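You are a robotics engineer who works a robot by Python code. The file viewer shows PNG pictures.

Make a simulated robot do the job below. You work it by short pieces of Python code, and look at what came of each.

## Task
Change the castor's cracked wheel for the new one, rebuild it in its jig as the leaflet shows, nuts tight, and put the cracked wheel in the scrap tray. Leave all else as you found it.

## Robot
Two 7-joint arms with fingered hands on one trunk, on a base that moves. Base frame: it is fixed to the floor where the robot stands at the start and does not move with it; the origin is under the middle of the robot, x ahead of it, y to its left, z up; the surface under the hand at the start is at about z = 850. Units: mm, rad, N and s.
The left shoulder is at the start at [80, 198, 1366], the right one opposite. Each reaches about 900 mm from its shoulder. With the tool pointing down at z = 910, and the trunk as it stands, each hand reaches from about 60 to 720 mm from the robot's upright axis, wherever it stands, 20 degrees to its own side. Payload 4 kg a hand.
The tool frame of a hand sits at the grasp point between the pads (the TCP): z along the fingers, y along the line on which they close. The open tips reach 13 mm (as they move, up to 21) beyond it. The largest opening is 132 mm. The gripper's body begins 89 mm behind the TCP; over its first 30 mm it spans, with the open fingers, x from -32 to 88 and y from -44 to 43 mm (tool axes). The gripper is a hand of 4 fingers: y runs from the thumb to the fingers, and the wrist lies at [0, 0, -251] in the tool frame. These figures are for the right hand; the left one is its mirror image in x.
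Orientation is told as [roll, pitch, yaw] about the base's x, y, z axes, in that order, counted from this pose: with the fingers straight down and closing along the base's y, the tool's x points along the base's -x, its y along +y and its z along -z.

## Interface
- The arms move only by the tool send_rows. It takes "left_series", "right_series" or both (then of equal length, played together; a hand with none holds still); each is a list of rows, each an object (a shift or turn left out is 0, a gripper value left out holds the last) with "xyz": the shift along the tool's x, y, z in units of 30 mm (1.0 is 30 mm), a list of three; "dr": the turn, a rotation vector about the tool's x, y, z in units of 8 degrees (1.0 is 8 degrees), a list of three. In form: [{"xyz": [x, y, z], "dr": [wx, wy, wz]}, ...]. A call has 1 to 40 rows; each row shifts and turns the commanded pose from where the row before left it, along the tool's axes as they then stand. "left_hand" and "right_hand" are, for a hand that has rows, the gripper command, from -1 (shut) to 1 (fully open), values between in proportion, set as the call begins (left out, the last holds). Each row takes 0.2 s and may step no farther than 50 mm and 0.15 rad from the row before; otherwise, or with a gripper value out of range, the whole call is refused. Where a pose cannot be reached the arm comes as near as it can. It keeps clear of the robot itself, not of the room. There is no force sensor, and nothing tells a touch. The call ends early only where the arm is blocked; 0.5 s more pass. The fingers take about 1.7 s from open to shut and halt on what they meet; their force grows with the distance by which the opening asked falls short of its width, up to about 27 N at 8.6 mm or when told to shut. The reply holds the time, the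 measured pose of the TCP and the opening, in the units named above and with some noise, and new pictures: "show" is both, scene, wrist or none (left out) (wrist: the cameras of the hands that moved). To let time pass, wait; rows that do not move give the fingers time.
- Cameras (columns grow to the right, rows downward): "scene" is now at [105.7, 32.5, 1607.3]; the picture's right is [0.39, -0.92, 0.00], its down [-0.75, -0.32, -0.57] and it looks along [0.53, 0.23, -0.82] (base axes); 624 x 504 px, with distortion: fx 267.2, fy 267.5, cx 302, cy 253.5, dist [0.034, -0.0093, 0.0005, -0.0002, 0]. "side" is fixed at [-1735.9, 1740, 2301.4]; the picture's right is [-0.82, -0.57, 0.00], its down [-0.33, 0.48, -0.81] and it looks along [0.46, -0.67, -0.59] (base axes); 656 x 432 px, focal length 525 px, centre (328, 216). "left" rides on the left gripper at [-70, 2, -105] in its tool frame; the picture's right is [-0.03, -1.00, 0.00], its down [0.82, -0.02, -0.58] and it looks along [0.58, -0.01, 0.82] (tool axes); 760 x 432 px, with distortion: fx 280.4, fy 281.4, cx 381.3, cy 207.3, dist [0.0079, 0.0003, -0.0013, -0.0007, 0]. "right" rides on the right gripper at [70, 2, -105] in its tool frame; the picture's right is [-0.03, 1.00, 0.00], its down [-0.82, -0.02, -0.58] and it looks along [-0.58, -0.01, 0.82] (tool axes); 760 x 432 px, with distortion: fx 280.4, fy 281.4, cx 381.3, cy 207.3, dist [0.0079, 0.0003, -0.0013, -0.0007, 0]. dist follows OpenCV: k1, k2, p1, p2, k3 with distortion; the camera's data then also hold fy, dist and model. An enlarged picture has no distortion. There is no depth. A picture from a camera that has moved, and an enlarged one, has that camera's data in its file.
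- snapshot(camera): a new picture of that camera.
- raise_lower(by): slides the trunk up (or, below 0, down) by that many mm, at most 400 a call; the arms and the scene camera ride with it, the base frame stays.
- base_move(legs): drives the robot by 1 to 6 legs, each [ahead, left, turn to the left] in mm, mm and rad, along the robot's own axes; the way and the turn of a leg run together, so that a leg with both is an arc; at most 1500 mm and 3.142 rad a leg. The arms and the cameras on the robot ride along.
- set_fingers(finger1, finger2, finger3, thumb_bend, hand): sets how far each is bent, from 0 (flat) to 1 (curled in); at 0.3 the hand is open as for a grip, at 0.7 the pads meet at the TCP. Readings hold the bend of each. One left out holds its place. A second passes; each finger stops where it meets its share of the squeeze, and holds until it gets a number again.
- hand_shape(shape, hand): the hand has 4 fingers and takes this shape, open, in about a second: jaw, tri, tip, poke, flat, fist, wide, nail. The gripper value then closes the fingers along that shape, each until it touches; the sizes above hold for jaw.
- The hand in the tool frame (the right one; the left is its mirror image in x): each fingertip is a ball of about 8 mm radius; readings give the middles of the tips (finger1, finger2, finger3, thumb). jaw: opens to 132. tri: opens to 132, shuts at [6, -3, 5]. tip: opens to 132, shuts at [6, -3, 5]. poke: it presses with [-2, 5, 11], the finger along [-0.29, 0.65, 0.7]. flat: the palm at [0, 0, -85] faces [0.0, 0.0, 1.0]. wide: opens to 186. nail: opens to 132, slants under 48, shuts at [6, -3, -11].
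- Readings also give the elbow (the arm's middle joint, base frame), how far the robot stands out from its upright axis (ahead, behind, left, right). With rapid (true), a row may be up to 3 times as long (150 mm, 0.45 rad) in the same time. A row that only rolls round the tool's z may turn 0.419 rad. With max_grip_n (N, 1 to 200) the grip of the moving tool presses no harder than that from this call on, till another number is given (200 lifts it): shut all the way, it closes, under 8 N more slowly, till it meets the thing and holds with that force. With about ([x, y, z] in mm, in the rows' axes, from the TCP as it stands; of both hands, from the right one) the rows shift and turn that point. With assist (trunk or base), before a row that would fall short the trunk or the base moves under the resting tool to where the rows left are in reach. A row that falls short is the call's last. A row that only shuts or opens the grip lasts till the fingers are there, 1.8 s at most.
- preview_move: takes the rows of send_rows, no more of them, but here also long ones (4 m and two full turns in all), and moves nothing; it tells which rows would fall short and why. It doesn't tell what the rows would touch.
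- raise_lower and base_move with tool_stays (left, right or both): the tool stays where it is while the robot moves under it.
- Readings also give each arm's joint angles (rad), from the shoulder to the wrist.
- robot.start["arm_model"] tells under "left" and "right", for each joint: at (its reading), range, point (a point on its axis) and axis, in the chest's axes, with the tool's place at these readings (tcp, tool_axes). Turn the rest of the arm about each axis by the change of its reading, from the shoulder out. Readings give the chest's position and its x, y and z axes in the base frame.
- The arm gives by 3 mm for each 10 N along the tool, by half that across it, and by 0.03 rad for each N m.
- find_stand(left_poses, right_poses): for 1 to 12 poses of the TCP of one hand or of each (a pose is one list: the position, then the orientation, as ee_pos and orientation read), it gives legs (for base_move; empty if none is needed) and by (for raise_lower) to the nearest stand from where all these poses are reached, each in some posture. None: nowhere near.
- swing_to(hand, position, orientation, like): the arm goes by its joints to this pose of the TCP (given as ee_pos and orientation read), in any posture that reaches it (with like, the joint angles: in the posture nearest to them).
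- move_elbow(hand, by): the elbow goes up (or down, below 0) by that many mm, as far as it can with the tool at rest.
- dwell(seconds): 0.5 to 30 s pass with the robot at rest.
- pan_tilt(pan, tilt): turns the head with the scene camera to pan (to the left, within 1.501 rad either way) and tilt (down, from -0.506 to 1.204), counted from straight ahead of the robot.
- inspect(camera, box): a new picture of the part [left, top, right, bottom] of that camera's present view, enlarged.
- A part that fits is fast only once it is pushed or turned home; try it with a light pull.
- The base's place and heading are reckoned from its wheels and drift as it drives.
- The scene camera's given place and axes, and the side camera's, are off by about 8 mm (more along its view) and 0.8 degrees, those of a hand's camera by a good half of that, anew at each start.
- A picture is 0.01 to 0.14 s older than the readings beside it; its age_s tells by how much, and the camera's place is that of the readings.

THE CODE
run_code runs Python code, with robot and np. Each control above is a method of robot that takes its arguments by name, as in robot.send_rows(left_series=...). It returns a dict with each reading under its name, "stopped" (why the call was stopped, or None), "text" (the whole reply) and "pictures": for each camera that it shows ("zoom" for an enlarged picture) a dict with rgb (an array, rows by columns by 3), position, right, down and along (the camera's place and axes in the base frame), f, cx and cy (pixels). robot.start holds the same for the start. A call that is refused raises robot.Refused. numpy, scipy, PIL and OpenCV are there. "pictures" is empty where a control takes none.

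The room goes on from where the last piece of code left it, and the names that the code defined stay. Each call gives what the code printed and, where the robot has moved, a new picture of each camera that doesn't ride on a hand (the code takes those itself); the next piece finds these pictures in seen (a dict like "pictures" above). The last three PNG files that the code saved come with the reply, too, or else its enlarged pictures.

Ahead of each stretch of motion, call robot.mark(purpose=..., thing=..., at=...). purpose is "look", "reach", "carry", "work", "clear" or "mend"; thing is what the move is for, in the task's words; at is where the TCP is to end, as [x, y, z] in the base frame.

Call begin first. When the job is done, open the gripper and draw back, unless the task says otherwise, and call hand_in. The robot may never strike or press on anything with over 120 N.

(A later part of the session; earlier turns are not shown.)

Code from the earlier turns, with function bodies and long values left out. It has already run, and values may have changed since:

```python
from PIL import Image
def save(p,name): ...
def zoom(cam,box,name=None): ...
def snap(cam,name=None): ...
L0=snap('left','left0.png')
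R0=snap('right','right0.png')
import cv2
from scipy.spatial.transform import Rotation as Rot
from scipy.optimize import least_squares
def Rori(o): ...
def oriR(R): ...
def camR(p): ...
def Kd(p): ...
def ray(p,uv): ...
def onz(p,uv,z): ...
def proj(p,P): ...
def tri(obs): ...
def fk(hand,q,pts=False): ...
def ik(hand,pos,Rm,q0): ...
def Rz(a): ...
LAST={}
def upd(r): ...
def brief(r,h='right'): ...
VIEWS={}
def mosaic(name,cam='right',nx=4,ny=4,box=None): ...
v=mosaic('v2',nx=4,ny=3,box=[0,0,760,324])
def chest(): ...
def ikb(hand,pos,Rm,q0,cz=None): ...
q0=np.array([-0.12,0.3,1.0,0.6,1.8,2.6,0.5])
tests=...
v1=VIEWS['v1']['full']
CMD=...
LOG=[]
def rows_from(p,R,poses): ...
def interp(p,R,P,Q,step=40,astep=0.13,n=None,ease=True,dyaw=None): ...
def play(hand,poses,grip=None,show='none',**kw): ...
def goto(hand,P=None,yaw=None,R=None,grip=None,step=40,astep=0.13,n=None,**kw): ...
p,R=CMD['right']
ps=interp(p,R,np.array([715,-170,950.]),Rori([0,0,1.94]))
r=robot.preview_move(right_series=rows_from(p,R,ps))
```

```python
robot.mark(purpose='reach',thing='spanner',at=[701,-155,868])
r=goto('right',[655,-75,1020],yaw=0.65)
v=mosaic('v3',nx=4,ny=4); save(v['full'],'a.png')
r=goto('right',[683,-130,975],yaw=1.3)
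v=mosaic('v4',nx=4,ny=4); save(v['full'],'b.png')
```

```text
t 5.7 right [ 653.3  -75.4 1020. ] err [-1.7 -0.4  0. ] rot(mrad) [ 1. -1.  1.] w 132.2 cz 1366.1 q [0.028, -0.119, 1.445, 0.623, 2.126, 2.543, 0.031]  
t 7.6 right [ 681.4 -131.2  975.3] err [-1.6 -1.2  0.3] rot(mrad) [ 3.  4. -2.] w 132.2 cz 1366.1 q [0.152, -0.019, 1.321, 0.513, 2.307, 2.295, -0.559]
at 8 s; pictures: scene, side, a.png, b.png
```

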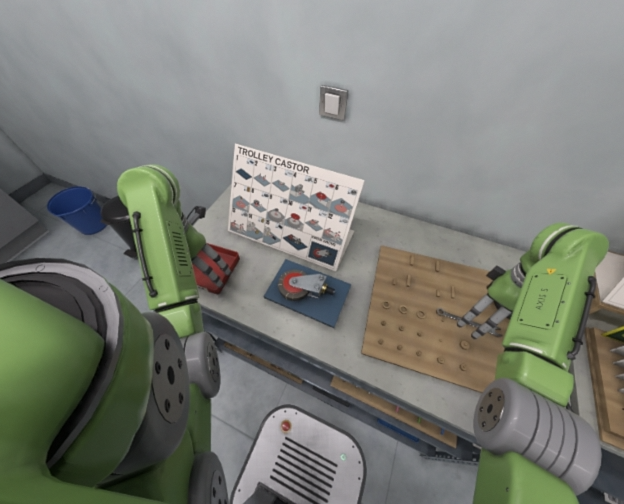

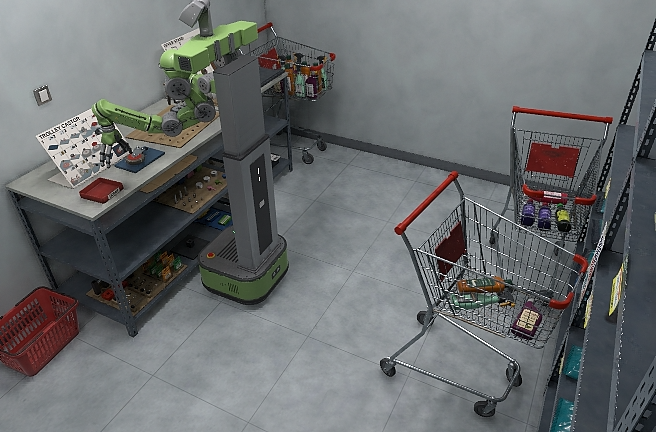

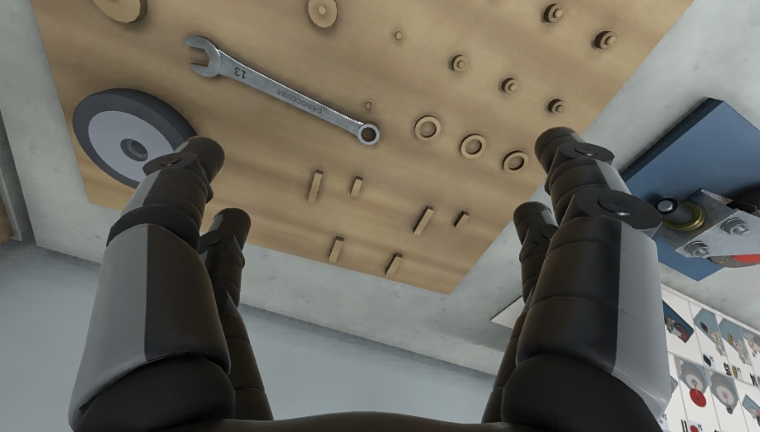

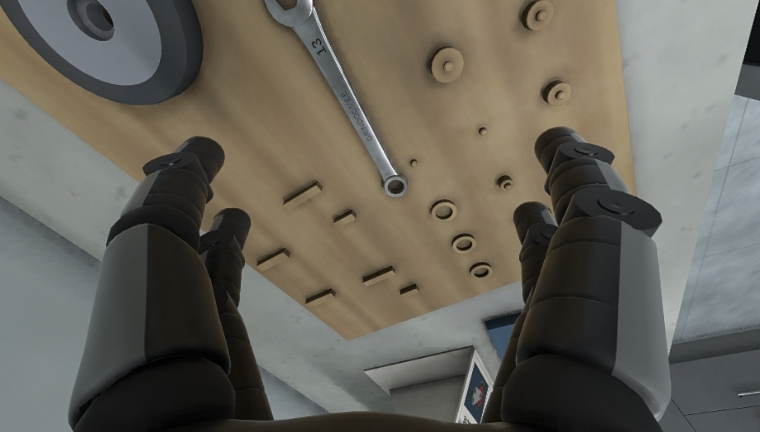

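```python
za=zoom('right',[345,150,465,230],'a.png')
zb=zoom('right',[230,0,370,80],'b.png')
zc=zoom('right',[20,0,220,113],'c.png')
```

```text
at 8 s; pictures: a.png, b.png, c.png
```

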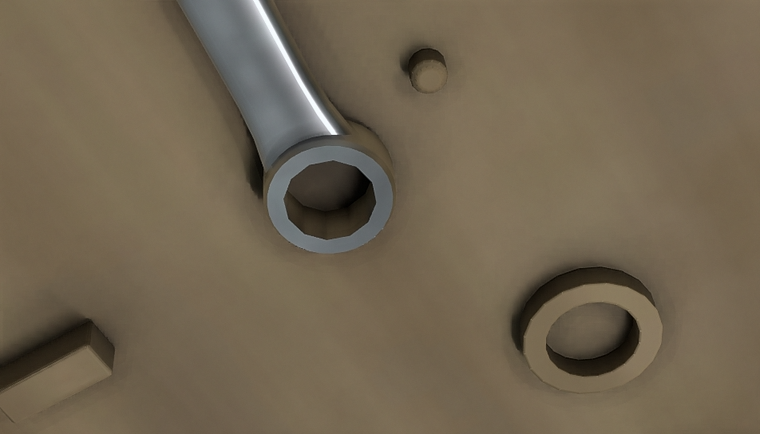

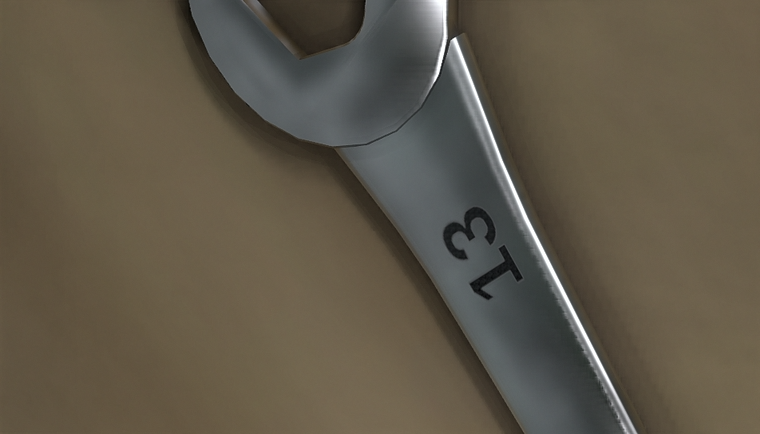

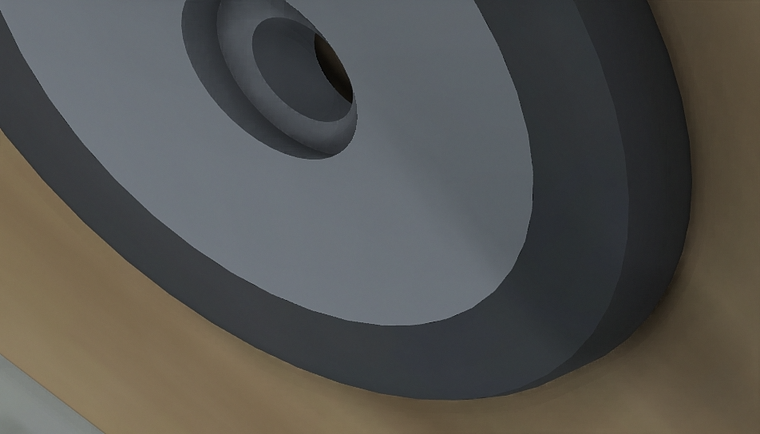

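```python
from scipy.ndimage import map_coordinates, gaussian_filter
def gray(p):
    if '_g' not in p: p['_g']=np.stack([gaussian_filter(np.asarray(p['rgb'],np.float32)[...,c],1.0) for c in range(3)],-1)
    return p['_g']
def samp(p,uv):
    g=gray(p); return np.stack([map_coordinates(g[...,c],[uv[...,1],uv[...,0]],order=1,mode='nearest') for c in range(3)],-1)
def circ(c,r,th,ax=None):
    c=np.array(c,float)
    if ax is None: e1,e2=np.array([1.,0,0]),np.array([0,1.,0])
    else:
        ax=np.array(ax,float)/np.linalg.norm(ax); e1=np.array([1.,0,0])-ax*ax[0]; e1/=np.linalg.norm(e1); e2=np.cross(ax,e1)
    return c+r*(np.cos(th)[:,None]*e1+np.sin(th)[:,None]*e2)
def edge_pts(p,uv,nrm,win):
    s=np.arange(-win,win+.01,0.25)
    I=samp(p,uv[:,None,:]+s[None,:,None]*nrm[:,None,:])
    G=np.linalg.norm(np.gradient(I,axis=1),axis=2)*4
    k=np.argmax(G*(1-0.3*(s/win)**2),axis=1); g=G[np.arange(len(k)),k]
    ok=(k>0)&(k<len(s)-1)
    return uv+s[k][:,None]*nrm,g,ok
def curve_n(p,c,r,th,ax=None):
    uv=proj(p,circ(c,r,th,ax)); t=proj(p,circ(c,r,th+1e-3,ax))-uv
    n=np.c_[t[:,1],-t[:,0]]; n/=np.linalg.norm(n,axis=1)[:,None]
    return uv,n
def best_tile(V,P,pose=None):
    best=None
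    for t in V['tiles']:
        tt=t if pose is None else withpose(t,pose)
        uv=proj(tt,P); H,W=t['rgb'].shape[:2]
        m=min(uv[0],W-uv[0],uv[1],H-uv[1])
        if best is None or m>best[0]: best=(m,tt)
    return best[1]
def withpose(p,pose):
    gray(p); q=dict(p); q['position']=pose[0]; q['right'],q['down'],q['along']=pose[1].T; return q
def adj(p,x):
    R=camR(p); return (np.array(p['position'])+R@x[:3], R@Rot.from_rotvec(x[3:6]/1000).as_matrix())
obs={'v1':dict(r1=(457,66),r2=(412,80),r3=(369,93),sr=(335,126),pA=(321,108),pB=(303,51),mid=(253,75),s3=(351,35),s2=(398,18),bc=(505,213)),
'v3':dict(r1=(515,161),r2=(473,146),r3=(428,127),sr=(369,134),pA=(368,105),pB=(398,35),mid=(322,11),s3=(460,63),s2=(510,86),bc=(449,294)),
'v4':dict(r1=(481,271),r2=(463,243),r3=(443,210),sr=(396,186),pA=(413,162),pB=(483,131),mid=(447,66),s3=(506,183),bc=(349,340))}
names=list(obs['v1']); vn=list(obs)
def f(x):
    res=[x[:3]/4.5,x[3:6]/8]; X=x[6:6+3*len(names)].reshape(-1,3); D=x[6+3*len(names):].reshape(-1,6)
    for i,v in enumerate(vn):
        p=VIEWS[v]['full']; q=withpose(p,adj(p,x[:6]+D[i])); res+= [D[i,:3]/0.6,D[i,3:]/2]
        for n,uv in obs[v].items(): res.append((proj(q,X[names.index(n)])-uv)/0.7)
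    return np.concatenate(res)
x0=np.r_[np.zeros(6),np.concatenate([onz(v1,obs['v1'][n],865) for n in names]),np.zeros(18)]
s=least_squares(f,x0); print(s.cost,s.x[:6]); XP=dict(zip(names,s.x[6:6+3*len(names)].reshape(-1,3)))
for n in names: print(n,XP[n])
print(np.sqrt(np.diag(np.linalg.inv(s.jac.T@s.jac)))[:9]); CAL=s.x[:6].copy(); DV=dict(zip(vn,s.x[6+3*len(names):].reshape(-1,6)))
```

```text
8.54454154363939 [ 1.02  1.01  0.78 -6.07 -6.08 -6.47]
r1 [624.98  69.49 863.22]
r2 [638.75  22.33 862.03]
r3 [651.42 -26.14 861.29]
sr [687.65 -68.82 867.07]
pA [667.99 -83.96 860.58]
pB [608.54 -94.89 861.68]
mid [ 629.73 -151.13  868.39]
s3 [594.14 -42.17 865.59]
s2 [581.28   5.   867.62]
bc [824.75 170.5  859.17]
[2.11 3.4  3.99 6.7  6.   7.36 2.51 2.48 6.43]
at 8 s; pictures: none, as the robot has not moved
```

```python
from PIL import ImageDraw
def ortho(p,c,half,sc=8,yaw=0.,grid=None):
    n=int(2*half*sc); a=(np.arange(n)-(n-1)/2)/sc
    U,Vv=np.meshgrid(a,a)   # picture: up = +x (turned by yaw), left = +y
    P=np.array(c,float)+np.stack([-Vv,-U,0*U],-1).reshape(-1,3)@Rz(yaw).T
    K,d=Kd(p); Q=(P-p['position'])@camR(p); x=Q[:,0]/Q[:,2]; y=Q[:,1]/Q[:,2]
    r2=x*x+y*y; k=1+d[0]*r2+d[1]*r2*r2
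    xd=x*k+2*d[2]*x*y+d[3]*(r2+2*x*x); yd=y*k+d[2]*(r2+2*y*y)+2*d[3]*x*y
    im=cv2.remap(np.asarray(p['rgb'],np.uint8),(K[0,0]*xd+K[0,2]).reshape(n,n).astype(np.float32),(K[1,1]*yd+K[1,2]).reshape(n,n).astype(np.float32),cv2.INTER_LINEAR)
    if grid:
        for r_ in grid: cv2.circle(im,(int((n-1)/2*16),int((n-1)/2*16)),int(r_*sc*16),(0,255,0),1,cv2.LINE_AA,4)
    return im
def boost(im,g=0.7): return (255*(np.asarray(im)/255.)**g).astype(np.uint8)
rows=[]
for v in vn:
    pose=adj(VIEWS[v]['full'],CAL+DV[v]); row=[]
    for n in ['r1','r2','r3','sr','mid','s3']:
        row.append(ortho(best_tile(VIEWS[v],XP[n],pose),XP[n],16,6,grid=[5,10,15]))
    rows.append(np.hstack(row))
Image.fromarray(boost(np.vstack(rows))).save('a.png')
```

```text
at 8 s; pictures: a.png
```

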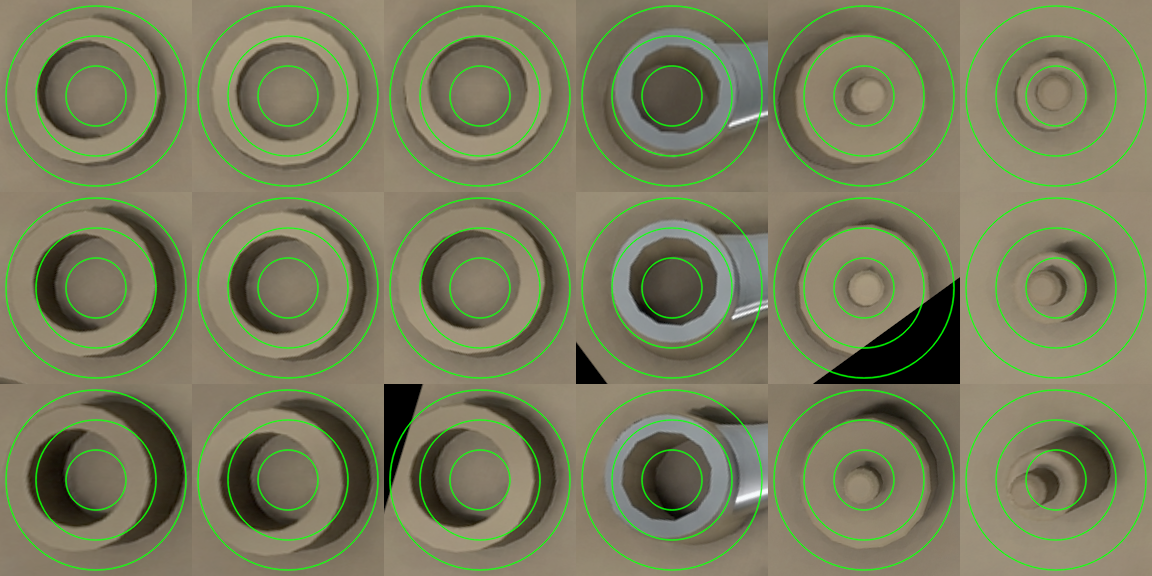

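```python
def norm_pts(p,uv):
    K,d=Kd(p); n=cv2.undistortPoints(np.array(uv,float).reshape(-1,1,2),K,d).reshape(-1,2); return np.c_[n,np.ones(len(n))]
def get_edges(p,c,r,win_mm,arc=None,gmin=2.0,N=72,ax=None):
    th=np.linspace(0,2*np.pi,N,endpoint=False) if arc is None else np.radians(np.concatenate([np.arange(a,b,360/N) for a,b in arc]))
    uv,n=curve_n(p,c,r,th,ax); H,W=p['rgb'].shape[:2]
    sc=p['f']/np.linalg.norm(np.array(c)-p['position'])
    e,g,ok=edge_pts(p,uv,n,max(2.0,win_mm*sc))
    ok&=(g>gmin)&(e[:,0]>2)&(e[:,0]<W-3)&(e[:,1]>2)&(e[:,1]<H-3)
    return e[ok]
def circ_res(pose,nv,c,r):
    o,R=pose; v=nv@R.T; P=o+v*((c[2]-o[2])/v[:,2])[:,None]
    return np.linalg.norm(P[:,:2]-c[:2],axis=1)-r
FE={ 'r1':[XP['r1']+[1,1,0],[12,8]],'r2':[XP['r2']+[.5,1,0],[12,8]],'r3':[XP['r3']+[1,0,0],[12,8]],'sr':[XP['sr']+[1,0,0],[10.1,7.5]],'mid':[XP['mid']+[0,0,-2],[10.6]],'midpeg':[XP['mid']+[0,0,2],[3.]],'pA':[XP['pA']+[.5,0,2],[3.]],'pB':[XP['pB']+[.5,0,2],[3.]]}
def bundle(vn,FE,use,wins=(1.6,1.0,0.6,0.4),verbose=True):
    global CAL
    fn=list(FE)
    for win in wins:
        E=[]
        for v in vn:
            pose=adj(VIEWS[v]['full'],CAL+DV[v])
            for n in use.get(v,fn):
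                t=best_tile(VIEWS[v],FE[n][0],pose)
                for k,r in enumerate(FE[n][1]):
                    e=get_edges(t,FE[n][0],r,win)
                    if len(e)>10: E.append((v,n,k,norm_pts(t,e),np.linalg.norm(FE[n][0]-pose[0])/t['f']))
        ri={}; 
        for n in fn:
            for k in range(len(FE[n][1])): ri[n,k]=len(ri)
        a=6+6*len(vn); b=a+3*len(fn)
        x0=np.r_[CAL,np.concatenate([DV[v] for v in vn]),np.concatenate([FE[n][0] for n in fn]),[FE[n][1][k] for n,k in ri]]
        def f(x):
            res=[x[:3]/4.5,x[3:6]/8]; poses={}
            for i,v in enumerate(vn):
                D=x[6+6*i:12+6*i]; res+=[D[:3]/0.6,D[3:]/2]; poses[v]=adj(VIEWS[v]['full'],x[:6]+D)
            for v,n,k,nv,mmpx in E:
                i=fn.index(n); d=circ_res(poses[v],nv,x[a+3*i:a+3*i+3],x[b+ri[n,k]])/mmpx/1.5
                res.append(np.sign(d)*np.sqrt(0.5*np.log1p(d*d/0.5)))
            res.append((x[a:]-x0[a:])/30)
            return np.concatenate(res)
        s=least_squares(f,x0,max_nfev=30)
        CAL=s.x[:6].copy()
        for i,v in enumerate(vn): DV[v]=s.x[6+6*i:12+6*i].copy()
        for i,n in enumerate(fn): FE[n]=[s.x[a+3*i:a+3*i+3].copy(),[s.x[b+ri[n,k]] for k in range(len(FE[n][1]))]]
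    if verbose:
        print('cost',s.cost,len(s.fun),'CAL',CAL,'sd',np.sqrt(np.diag(np.linalg.inv(s.jac.T@s.jac)))[:6])
        for v in vn: print(v,DV[v])
        for n in fn: print(n,FE[n][0],np.round(FE[n][1],2))
DV['v2']=np.zeros(6); vn=['v1','v3','v4']
bundle(vn,FE,{})
def showfit(vn,FE,name='a.png',half=14,sc=5):
    rows=[]
    for v in vn:
        pose=adj(VIEWS[v]['full'],CAL+DV[v])
        rows.append(np.hstack([ortho(best_tile(VIEWS[v],FE[n][0],pose),FE[n][0],half,sc,grid=FE[n][1]) for n in FE]))
    Image.fromarray(boost(np.vstack(rows))).save(name)
showfit(vn,FE)
```

```text
cost 73.32152233472176 2543 CAL [ 1.04  3.17  2.21 -5.82 -8.62 -7.8 ] sd [1.61 2.72 3.59 2.95 4.9  6.51]
v1 [ 0.04 -0.08  0.32  0.26  0.86 -0.58]
v3 [-0.09 -0.01 -0.29  0.48 -2.16  0.6 ]
v4 [ 0.07  0.15  0.01 -1.1   0.76 -0.5 ]
r1 [627.59  68.59 868.38] [11.78  8.02]
r2 [640.56  21.08 868.61] [11.81  8.02]
r3 [654.67 -26.68 864.14] [12.    8.11]
sr [688.96 -69.3  873.38] [9.96 7.18]
mid [ 631.18 -149.85  872.25] [10.63]
midpeg [ 631.18 -149.81  875.17] [2.76]
pA [668.97 -83.44 867.66] [2.52]
pB [610.78 -94.28 867.73] [2.64]
at 8 s; pictures: a.png
```

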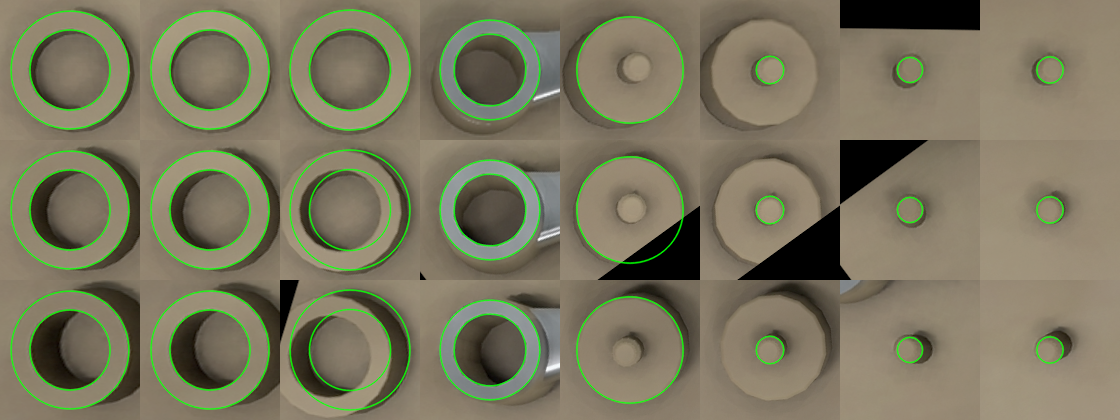

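```python
FE['r3']=[2*FE['r2'][0]-FE['r1'][0],[11.8,8.0]]
bundle(vn,FE,{},wins=(0.8,0.5,0.4))
def tool_of(read,h='right'): return np.array(read[h+'_ee_pos']),Rori(read[h+'_orientation'])
for v in ['v1','v2','v3','v4']:
    p=VIEWS[v]['full']; T,Q=tool_of(VIEWS[v]['read']); print(v,Q.T@(p['position']-T),np.round(Rot.from_matrix(Q.T@camR(p)).as_rotvec(),4).tolist())
T,Q=tool_of(robot.start); print(Q.T@(R0['position']-T),np.round(Rot.from_matrix(Q.T@camR(R0)).as_rotvec(),4).tolist())
T,Q=tool_of(robot.start,'left'); print(Q.T@(L0['position']-T),np.round(Rot.from_matrix(Q.T@camR(L0)).as_rotvec(),4).tolist())
```

```text
cost 43.00389195669578 2612 CAL [ 1.26  2.73  1.93 -5.77 -9.18 -8.32] sd [1.62 2.72 3.59 2.92 4.89 6.5 ]
v1 [ 0.05 -0.02  0.23  0.14  0.86 -0.54]
v3 [-0.1  -0.02 -0.27  0.45 -2.17  0.57]
v4 [ 0.07  0.09  0.08 -0.94  0.74 -0.55]
r1 [627.23  68.82 867.51] [11.82  8.04]
r2 [640.24  21.18 867.76] [11.84  8.04]
r3 [653.24 -26.48 868.03] [11.83  8.04]
sr [688.79 -69.45 872.6 ] [9.99 7.2 ]
mid [ 630.86 -150.24  871.47] [10.66]
midpeg [ 630.86 -150.2   874.41] [2.77]
pA [668.74 -83.64 866.87] [2.53]
pB [610.39 -94.52 866.9 ] [2.65]
v1 [  68.1     0.97 -105.6 ] [-0.4791, -0.4906, 1.5424]
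v2 [  69.3     0.18 -105.8 ] [-0.4777, -0.4902, 1.5405]
v3 [  68.72   -0.74 -105.27] [-0.4803, -0.4867, 1.5397]
v4 [  69.72    0.69 -104.94] [-0.4776, -0.4895, 1.5411]
[  68.2     1.73 -104.9 ] [-0.4756, -0.4888, 1.5418]
[ -70.49    2.09 -105.57] [-0.4781, 0.4905, -1.5408]
at 8 s; pictures: none, as the robot has not moved
```

```python
CT={'right':[np.array([70.,2,-105]),Rot.from_rotvec([-0.4783,-0.4892,1.5411]).as_matrix()],'left':[np.array([-70.,2,-105]),Rot.from_rotvec([-0.4783,0.4892,-1.5411]).as_matrix()]}
def toolpose(cal,h='right'):
    t,R=CT[h]; return (t+R@cal[:3],R@Rot.from_rotvec(cal[3:6]/1000).as_matrix())
def draw_ball(im,p,c,r,col=(0,255,0)):
    d=np.array(c)-p['position']; D=np.linalg.norm(d); u=d/D
    pts=circ(np.array(p['position'])+u*(D-r*r/D),r*np.sqrt(1-r*r/D/D),np.linspace(0,2*np.pi,60),ax=u)
    cv2.polylines(im,[(proj(p,pts)*16).astype(np.int32)],True,col,1,cv2.LINE_AA,4)
fa=zoom('right',[130,115,290,275]); fb=zoom('right',[490,115,650,275])
ims=[]
for t in (fa,fb):
    im=boost(t['rgb'],0.55).copy()
    for cal,col in ((np.zeros(6),(255,0,0)),(CAL,(0,255,0))):
        q=withpose(t,toolpose(cal))
        for c in LAST['right_fingertips']: draw_ball(im,q,c,8,col)
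    ims.append(im)
Image.fromarray(ims[0]).save('a.png');Image.fromarray(ims[1]).save('b.png')
print(LAST['right_fingertips'])
```

```text
[[18.6, 74.2, 5.0], [-17.6, 73.9, 5.0], [-17.9, -74.2, 5.4], [18.1, -74.1, 5.2]]
at 8 s; pictures: a.png, b.png
```

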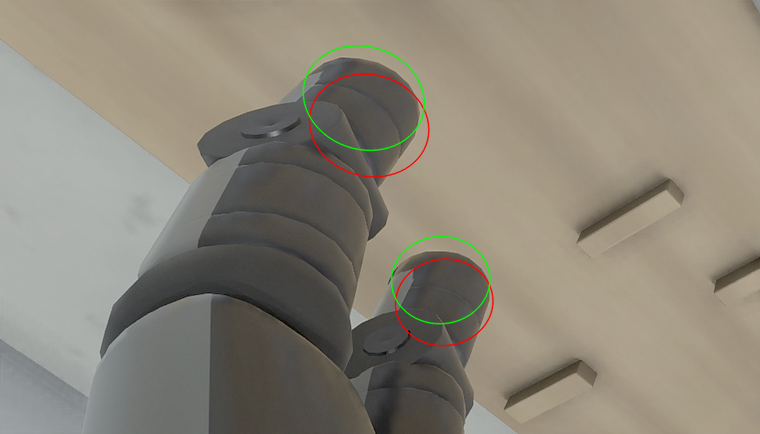

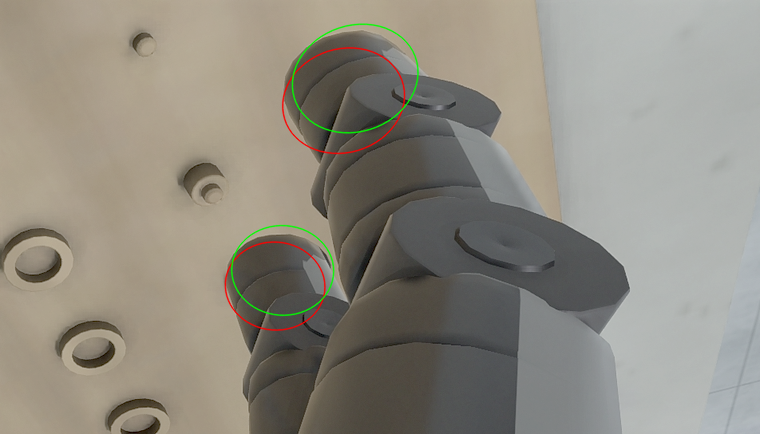

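```python
def sil(t,c,rad,a0,a1,win=16):
    a=np.radians(np.arange(a0,a1,4.)); d=np.c_[np.cos(a),np.sin(a)]
    s=np.arange(rad-win,rad+win,0.25)
    I=samp(t,np.array(c,float)+s[None,:,None]*d[:,None,:]).sum(-1); G=np.gradient(I,axis=1)
    k=np.argmax(G,axis=1); return np.array(c,float)+s[k][:,None]*d
TIPS=[(fa,sil(fa,(363,108),55,-125,30),[18,-74,5]),(fa,sil(fa,(440,295),46,-140,15),[-18,-74,5]),(fb,sil(fb,(347,88),58,-215,-55),[18,74,5]),(fb,sil(fb,(280,280),49,-215,-45),[-18,74,5])]
TIPN=[(norm_pts(t,e),np.array(c,float)) for t,e,c in TIPS]
def tipres(cal,r):
    o,R=toolpose(cal); out=[]
    for nv,c in TIPN:
        v=nv@R.T; v/=np.linalg.norm(v,axis=1)[:,None]
        out.append(np.linalg.norm(np.cross(v,c-o),axis=1)-r)
    return np.concatenate(out)
s=least_squares(lambda x:np.r_[tipres(x[:6],x[6])/0.8,x[:3]/4.5,(x[3:6]-[-5.8,-9,-8])/[3,5,6.5]],np.r_[CAL,8],loss='soft_l1')
print(s.x,np.std(tipres(s.x[:6],s.x[6])),np.sqrt(np.diag(np.linalg.inv(s.jac.T@s.jac))))
CALtip=s.x.copy()
ims=[]
for t in (fa,fb):
    im=boost(t['rgb'],0.55).copy(); q=withpose(t,toolpose(s.x[:6]))
    for tt,e,c in TIPS:
        draw_ball(im,q,c,s.x[6])
        if tt is t:
            for u in e: cv2.circle(im,tuple(int(round(z)) for z in u),1,(255,0,0),-1)
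    ims.append(im[:,150:560])
Image.fromarray(np.hstack(ims)).save('a.png')
```

```text
[  2.18   1.09   2.39  -3.89 -10.6   -1.04   8.45] 0.332334204686565 [0.75 0.52 0.38 3.46 4.46 1.41 0.2 ]
at 8 s; pictures: a.png
```

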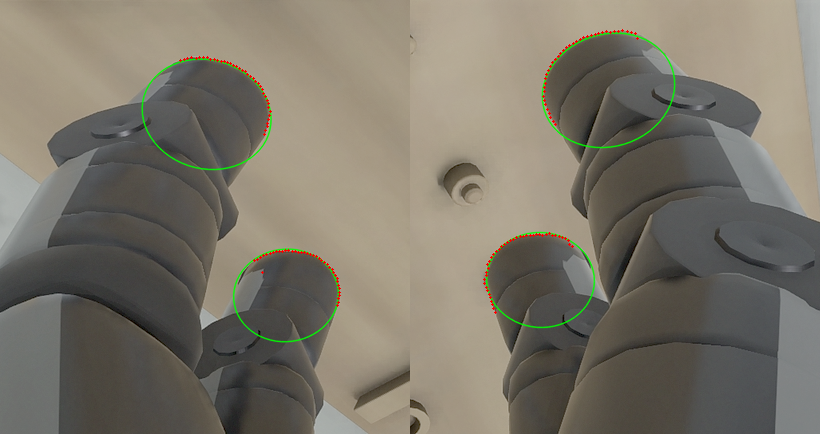

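```python
import inspect as _i
def bundle(vn,FE,use,wins=(0.8,0.5,0.4),verbose=True,calfix=False):
    global CAL
    fn=list(FE)
    for win in wins:
        E=[]
        for v in vn:
            pose=adj(VIEWS[v]['full'],CAL+DV[v])
            for n in use.get(v,fn):
                if n not in FE: continue
                t=best_tile(VIEWS[v],FE[n][0],pose)
                for k,r in enumerate(FE[n][1]):
                    e=get_edges(t,FE[n][0],r,win)
                    if len(e)>10: E.append((v,n,k,norm_pts(t,e),np.linalg.norm(FE[n][0]-pose[0])/t['f']))
        ri={}
        for n in fn:
            for k in range(len(FE[n][1])): ri[n,k]=len(ri)
        a=6+6*len(vn); b=a+3*len(fn)
        x0=np.r_[CAL,np.concatenate([DV[v] for v in vn]),np.concatenate([FE[n][0] for n in fn]),[FE[n][1][k] for n,k in ri]]
        def f(x):
            res=[x[:3]/4.5,x[3:6]/8,tipres(x[:6],8.4)/1.5]; poses={}
            if calfix: res.append((x[:6]-x0[:6])*100)
            for i,v in enumerate(vn):
                D=x[6+6*i:12+6*i]; res+=[D[:3]/0.6,D[3:]/2]; poses[v]=adj(VIEWS[v]['full'],x[:6]+D)
            for v,n,k,nv,mmpx in E:
                i=fn.index(n); d=circ_res(poses[v],nv,x[a+3*i:a+3*i+3],x[b+ri[n,k]])/mmpx/1.5
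                res.append(np.sign(d)*np.sqrt(0.5*np.log1p(d*d/0.5)))
            res.append((x[a:]-x0[a:])/30)
            return np.concatenate(res)
        s=least_squares(f,x0,max_nfev=30)
        CAL=s.x[:6].copy()
        for i,v in enumerate(vn): DV[v]=s.x[6+6*i:12+6*i].copy()
        for i,n in enumerate(fn): FE[n]=[s.x[a+3*i:a+3*i+3].copy(),[s.x[b+ri[n,k]] for k in range(len(FE[n][1]))]]
    if verbose:
        print('cost',s.cost,len(s.fun),'CAL',CAL,'sd',np.sqrt(np.diag(np.linalg.inv(s.jac.T@s.jac)))[:6])
        for v in vn: print(v,DV[v])
        for n in fn: print(n,FE[n][0],np.round(FE[n][1],2))
bundle(vn,FE,{})
def vpose(v): return adj(VIEWS[v]['full'],CAL+DV.get(v,np.zeros(6)))
def orthoV(v,c,half,sc=6,yaw=0.,pose=None):
    pose=vpose(v) if pose is None else pose
    out=ortho(withpose(VIEWS[v]['full'],pose),c,half,sc,yaw)
    for t in VIEWS[v]['tiles']:
        q=withpose(t,pose); im=ortho(q,c,half,sc,yaw); q2=dict(q); q2['rgb']=np.full_like(t['rgb'],255); m=ortho(q2,c,half,sc,yaw)[...,0]==255
        out[m]=im[m]
    return out
def gridlines(im,sc,step=10):
    im=im.copy(); H,W=im.shape[:2]
    for k in range(-40,41):
        x=int(round((W-1)/2+k*step*sc)); y=int(round((H-1)/2+k*step*sc)); col=(255,0,0) if k==0 else (0,255,0)
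        if 0<=x<W: im[::3,x]=col
        if 0<=y<H: im[y,::3]=col
    return im
sr=FE['sr'][0]; ya=1.774; cc=sr-80*np.array([np.cos(ya),np.sin(ya),0])
ims=[gridlines(boost(orthoV(v,cc-[0,0,2],100,6,ya+np.pi/2))[480:720],6) for v in ['v1','v3','v4']]
Image.fromarray(np.vstack(ims)).save('a.png')
```

```text
cost 48.884276123194724 2773 CAL [  2.84   0.92   2.35  -5.46 -14.48  -2.02] sd [0.52 0.38 0.38 2.67 2.93 1.92]
v1 [-0.01  0.17  0.08 -0.52  0.5  -0.76]
v3 [-0.2   0.01 -0.24  0.32 -2.33  0.43]
v4 [ 0.26  0.01  0.3  -0.68  1.03 -0.5 ]
r1 [627.16  69.99 864.41] [11.89  8.08]
r2 [639.87  21.97 864.69] [11.91  8.09]
r3 [652.56 -26.07 864.97] [11.9  8.1]
sr [687.99 -69.59 869.58] [10.05  7.25]
mid [ 629.03 -150.42  868.48] [10.73]
midpeg [ 629.02 -150.39  871.41] [2.78]
pA [667.7  -83.7  863.81] [2.55]
pB [608.89 -94.17 863.84] [2.67]
at 8 s; pictures: a.png
```

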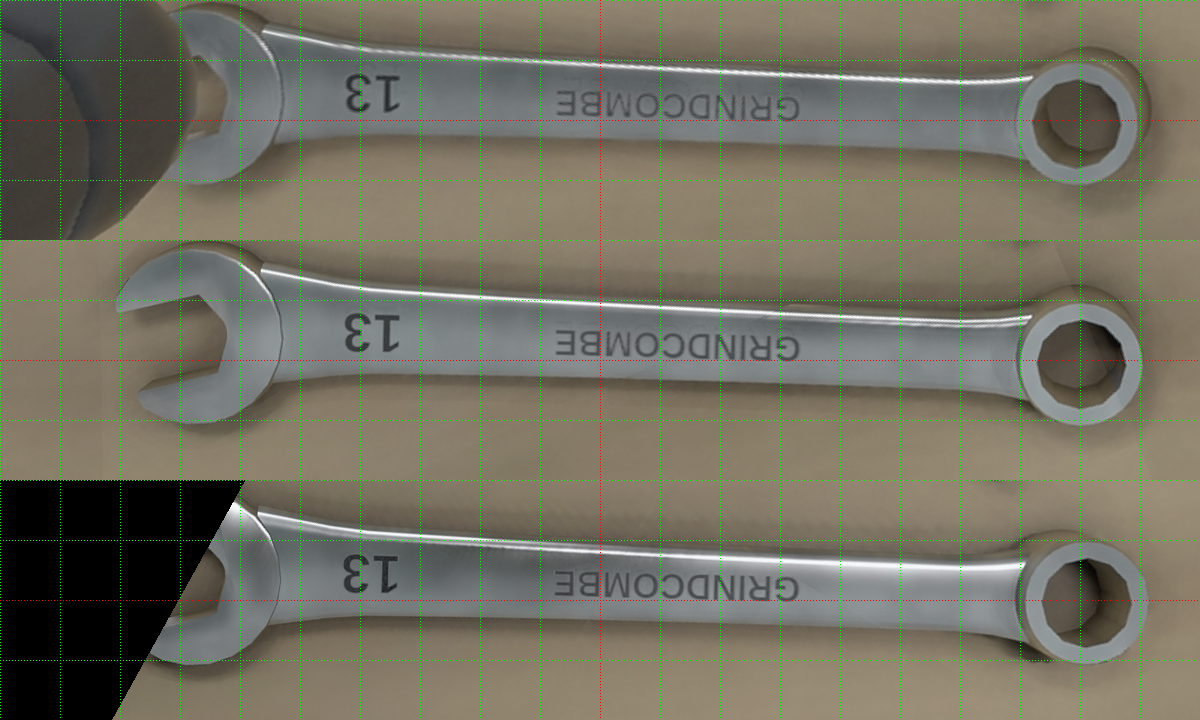

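```python
YS=-1.413; uS=np.array([np.cos(YS),np.sin(YS),0]); GS=FE['sr'][0]+49*uS
robot.mark(purpose='reach',thing='spanner',at=[GS[0],GS[1],876])
def gv(w): return float(np.clip(w/66-1,-1,1))
r=goto('right',[GS[0]+1,GS[1],920],yaw=YS,grip=gv(28),astep=0.14)
print(r['right_fingertips'],r['right_bend'])
v=mosaic('v5',nx=4,ny=4); save(v['full'],'a.png')
```

```text
t 12.3 right [ 696.9 -119.2  919.8] err [ 0.21 -1.22 -0.2 ] rot(mrad) [ 4. -0. -2.] w 28.0 cz 1367.8 q [0.127, 0.185, 0.696, 0.965, 2.278, 2.34, 2.149]  
[[17.9, 21.9, 4.9], [-17.4, 22.6, 5.0], [-17.7, -22.2, 5.1], [18.2, -22.0, 5.1]] [0.62, 0.62, 0.62, 0.61]
at 12 s; pictures: scene, side, a.png
```

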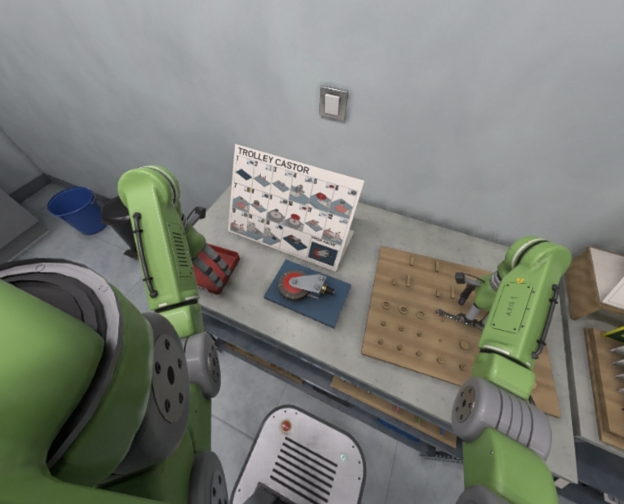

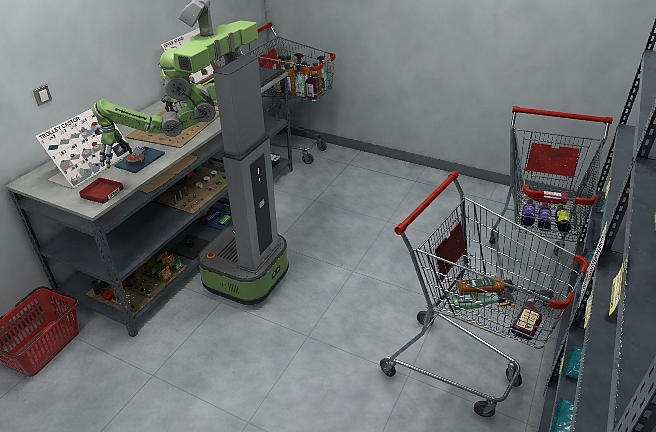

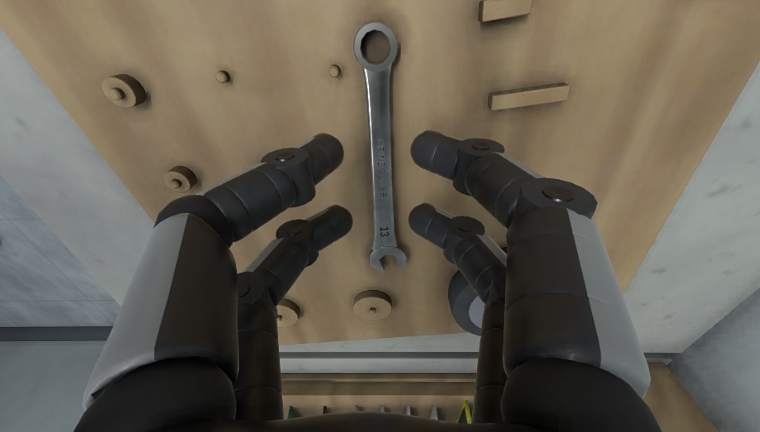

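```python
DV['v5']=np.zeros(6); vn=['v1','v3','v4','v5']
p5=withpose(VIEWS['v5']['full'],vpose('v5'))
for n in FE: print(n,proj(p5,FE[n][0]))
USE={'v5':['sr','pA','pB']}
bundle(vn,FE,USE,wins=(1.6,1.0,0.5,0.4))
showfit(vn,FE)
# depth of the ring hole and rests
ims=[]
for z in [858,859,860,861,862]:
    ims.append(np.vstack([ortho(best_tile(VIEWS['v4'],FE[n][0],vpose('v4')),[*FE[n][0][:2],z],14,7,grid=FE[n][1]) for n in ['sr','r2','mid']]))
Image.fromarray(boost(np.hstack(ims),0.5)).save('b.png')
zoom('right',[330,215,450,283],'c.png');
```

```text
r1 [ 106.98 -972.6 ]
r2 [ 243.96 -344.34]
r3 [298.5  -90.94]
sr [375.57  50.42]
mid [269.37 181.18]
midpeg [267.78 183.49]
pA [334.18  74.25]
pB [221.84  80.02]
cost 72.42102197388068 3027 CAL [  2.67   0.86   2.42  -6.19 -13.26  -1.72] sd [0.43 0.35 0.37 2.35 2.45 1.9 ]
v1 [ 0.11  0.05 -0.05 -0.02  0.74 -0.47]
v3 [-0.06 -0.02 -0.13  0.41 -2.22  0.69]
v4 [ 0.24  0.    0.53 -0.89  0.95 -0.42]
v5 [ 0.12  0.48  0.   -0.91  0.48 -0.35]
r1 [627.07  70.53 864.29] [11.9   8.09]
r2 [639.81  22.47 864.49] [11.92  8.1 ]
r3 [652.53 -25.58 864.67] [11.91  8.1 ]
sr [687.99 -69.16 869.24] [10.05  7.24]
mid [ 629.01 -150.05  867.98] [10.74]
midpeg [ 629.01 -150.02  870.91] [2.79]
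pA [667.79 -83.18 863.24] [2.66]
pB [608.87 -93.72 863.51] [2.74]
at 12 s; pictures: a.png, b.png, c.png
```

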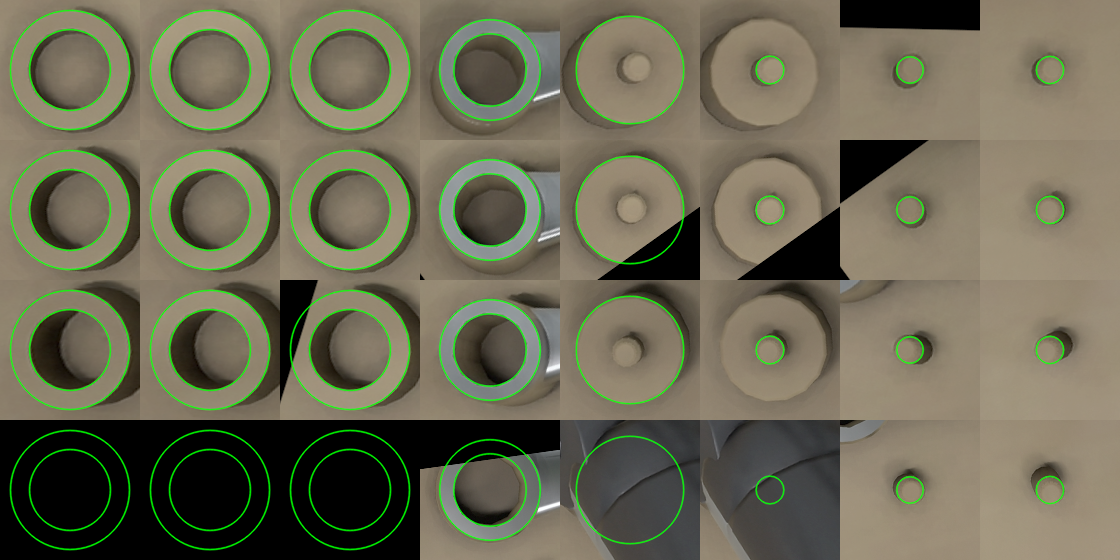

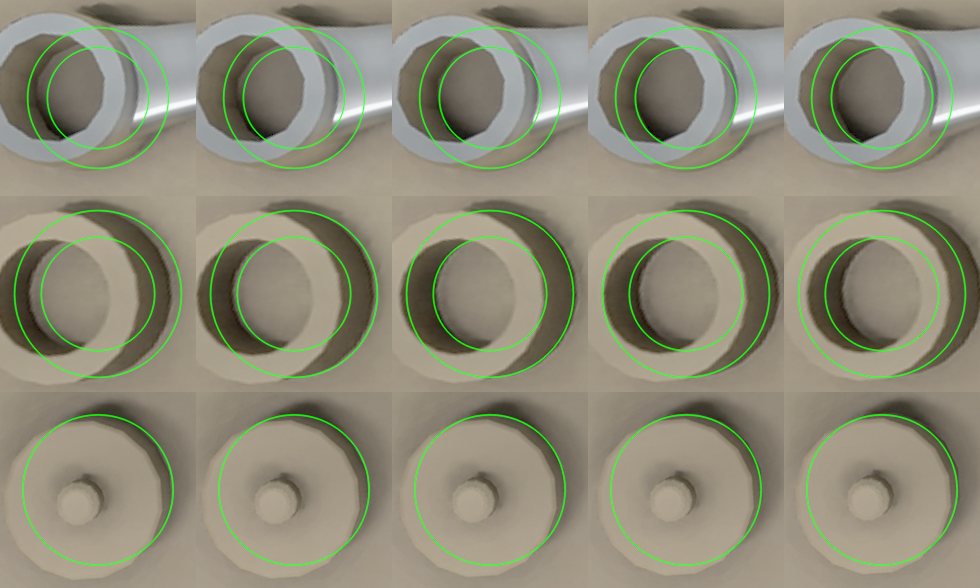

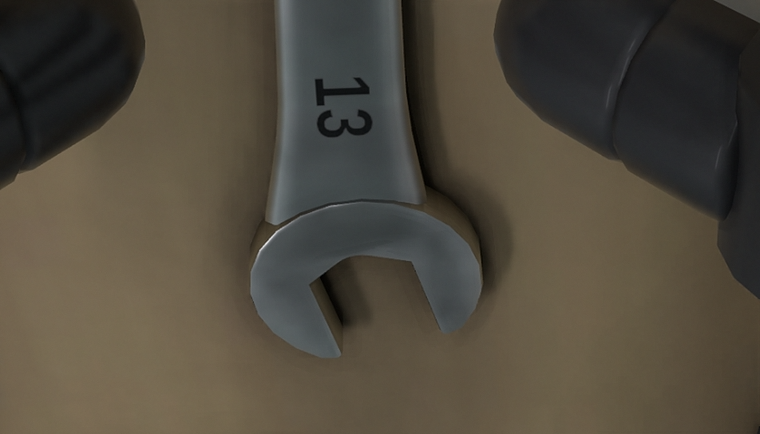

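```python
sr=FE['sr'][0]
def g1(im): return cv2.cvtColor(im,cv2.COLOR_RGB2GRAY).astype(np.float32)
def hp(g,s=6): return gaussian_filter(g,1)-gaussian_filter(g,s)
def zscan(va,vb,c,half,zs,sc=6):
    out=[]
    for z in zs:
        a=hp(g1(orthoV(va,[c[0],c[1],z],half,sc))); b=hp(g1(orthoV(vb,[c[0],c[1],z],half,sc)))
        out.append(np.corrcoef(a.ravel(),b.ravel())[0,1])
    return np.round(out,2)
zs=np.arange(863,870.1,0.5); print(zs)
for d in [55,80,118]:
    for va in ['v3','v4']: print(d,va,zscan(va,'v5',sr+d*uS,4,zs))
ims=[gridlines(boost(orthoV(v,[*(sr+146*uS)[:2],z],22,9,YS)),9) for z in (865.5,867) for v in ['v1','v3','v5']]
Image.fromarray(np.vstack([np.hstack(ims[:3]),np.hstack(ims[3:])])).save('a.png')
Image.fromarray(gridlines(boost(orthoV('v5',[*(sr+75*uS)[:2],866.5],100,6,YS+np.pi/2))[480:720],6)).save('b.png')
```

```text
[863.  863.5 864.  864.5 865.  865.5 866.  866.5 867.  867.5 868.  868.5 869.  869.5 870. ]
55 v3 [-0.03  0.07  0.17  0.26  0.35  0.41  0.39  0.24  0.02 -0.14 -0.21 -0.19 -0.12 -0.04  0.01]
55 v4 [-0.12 -0.06 -0.04 -0.19 -0.26 -0.04  0.38  0.41  0.2   0.24  0.43  0.47  0.35  0.25  0.12]
80 v3 [ 0.09  0.09  0.08  0.09  0.14  0.14  0.07 -0.04 -0.11 -0.12 -0.05  0.02  0.09  0.12  0.12]
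80 v4 [ 0.09  0.02 -0.09 -0.16 -0.04  0.31  0.31  0.1   0.11  0.27  0.31  0.25  0.06 -0.18 -0.19]
118 v3 [ 0.05  0.08  0.05  0.04  0.04 -0.03 -0.11 -0.16 -0.15 -0.1  -0.08 -0.07 -0.05 -0.06 -0.07]
118 v4 [-0.13 -0.18 -0.06  0.23  0.43  0.21 -0.09 -0.15 -0.06  0.04  0.12  0.14  0.06 -0.05 -0.15]
at 12 s; pictures: a.png, b.png
```

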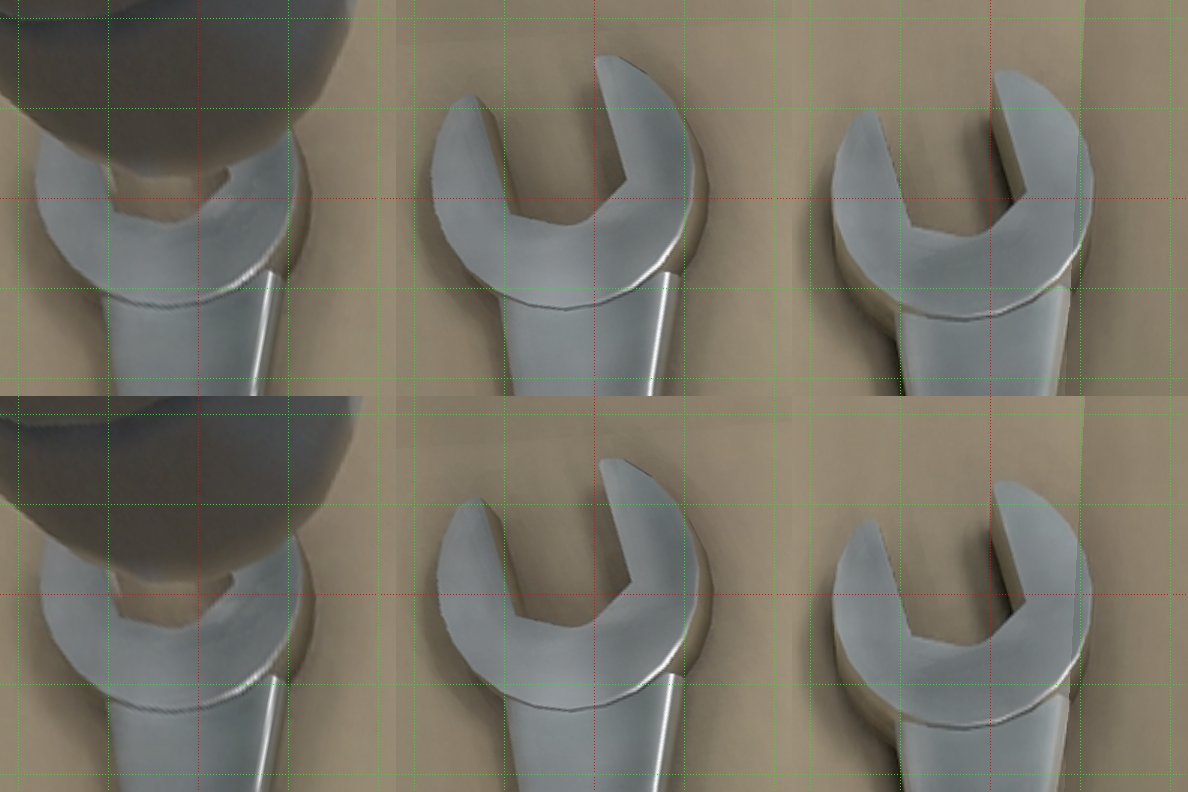

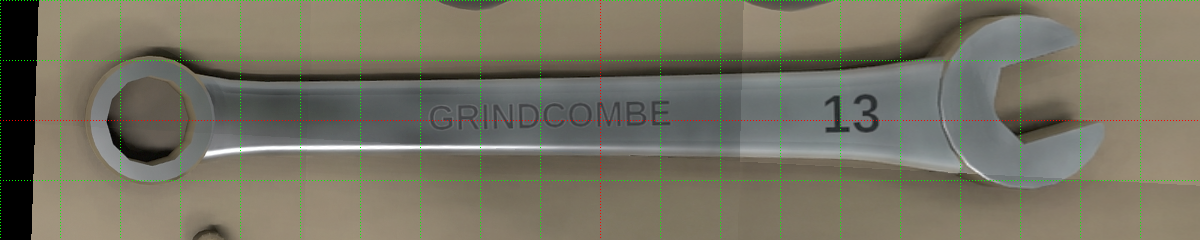

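```python
def tool_from_pose(pose,h='right',cal=None):
    t,R=toolpose(CAL if cal is None else cal,h); Q=pose[1]@R.T; return pose[0]-Q@t,Q
for v,l in zip(['v3','v4','v5'],LOG):
    T,Q=tool_from_pose(vpose(v)); print(v,T,T-l['cmd'][0],1000*Rot.from_matrix(Q@l['cmd'][1].T).as_rotvec())
T,Q=tool_from_pose(vpose('v5')); off=T-CMD['right'][0]
nS=np.array([-uS[1],uS[0],0]); G=sr+49*uS+0.6*nS; G[2]=860+8+5
print(G,off)
GS=G.copy()
r=goto('right',G-off+[0,0,3],yaw=YS+0.006,step=20); print(r['right_fingertips'])
r=goto('right',G-off+[0,0,-1.0],n=2); print(r['right_fingertips'])
snap('right','a.png'); zoom('scene',[430,290,510,350],'b.png');
```

```text
v3 [ 655.81  -76.85 1020.32] [ 0.81 -1.85  0.32] [0.93 0.23 1.37]
v4 [ 682.58 -130.84  974.84] [-0.42 -0.84 -0.16] [ 3.85  3.96 -1.24]
v5 [ 696.45 -119.98  919.36] [-0.24 -2.   -0.64] [ 4.32  1.21 -1.59]
[ 696.28 -117.45  873.  ] [-0.24 -2.   -0.64]
t 13.4 right [ 694.8 -114.8  876.2] err [-1.72  0.65 -0.44] rot(mrad) [ 4.  2. -6.] w 28.0 cz 1367.8 q [0.12, 0.211, 0.569, 0.972, 2.379, 2.183, 2.253]  
[[17.9, 21.9, 4.9], [-17.4, 22.6, 5.0], [-17.7, -22.2, 5.1], [18.2, -22.0, 5.1]]
t 14.0 right [ 695.9 -117.3  873.6] err [-0.62 -1.85  0.96] rot(mrad) [ 4. -0. -6.] w 28.2 cz 1367.9 q [0.124, 0.218, 0.557, 0.969, 2.389, 2.166, 2.262]  
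[[17.9, 21.9, 4.9], [-17.4, 22.6, 5.0], [-17.7, -22.2, 5.1], [18.2, -22.0, 5.1]]
at 14 s; pictures: scene, side, a.png, b.png
```

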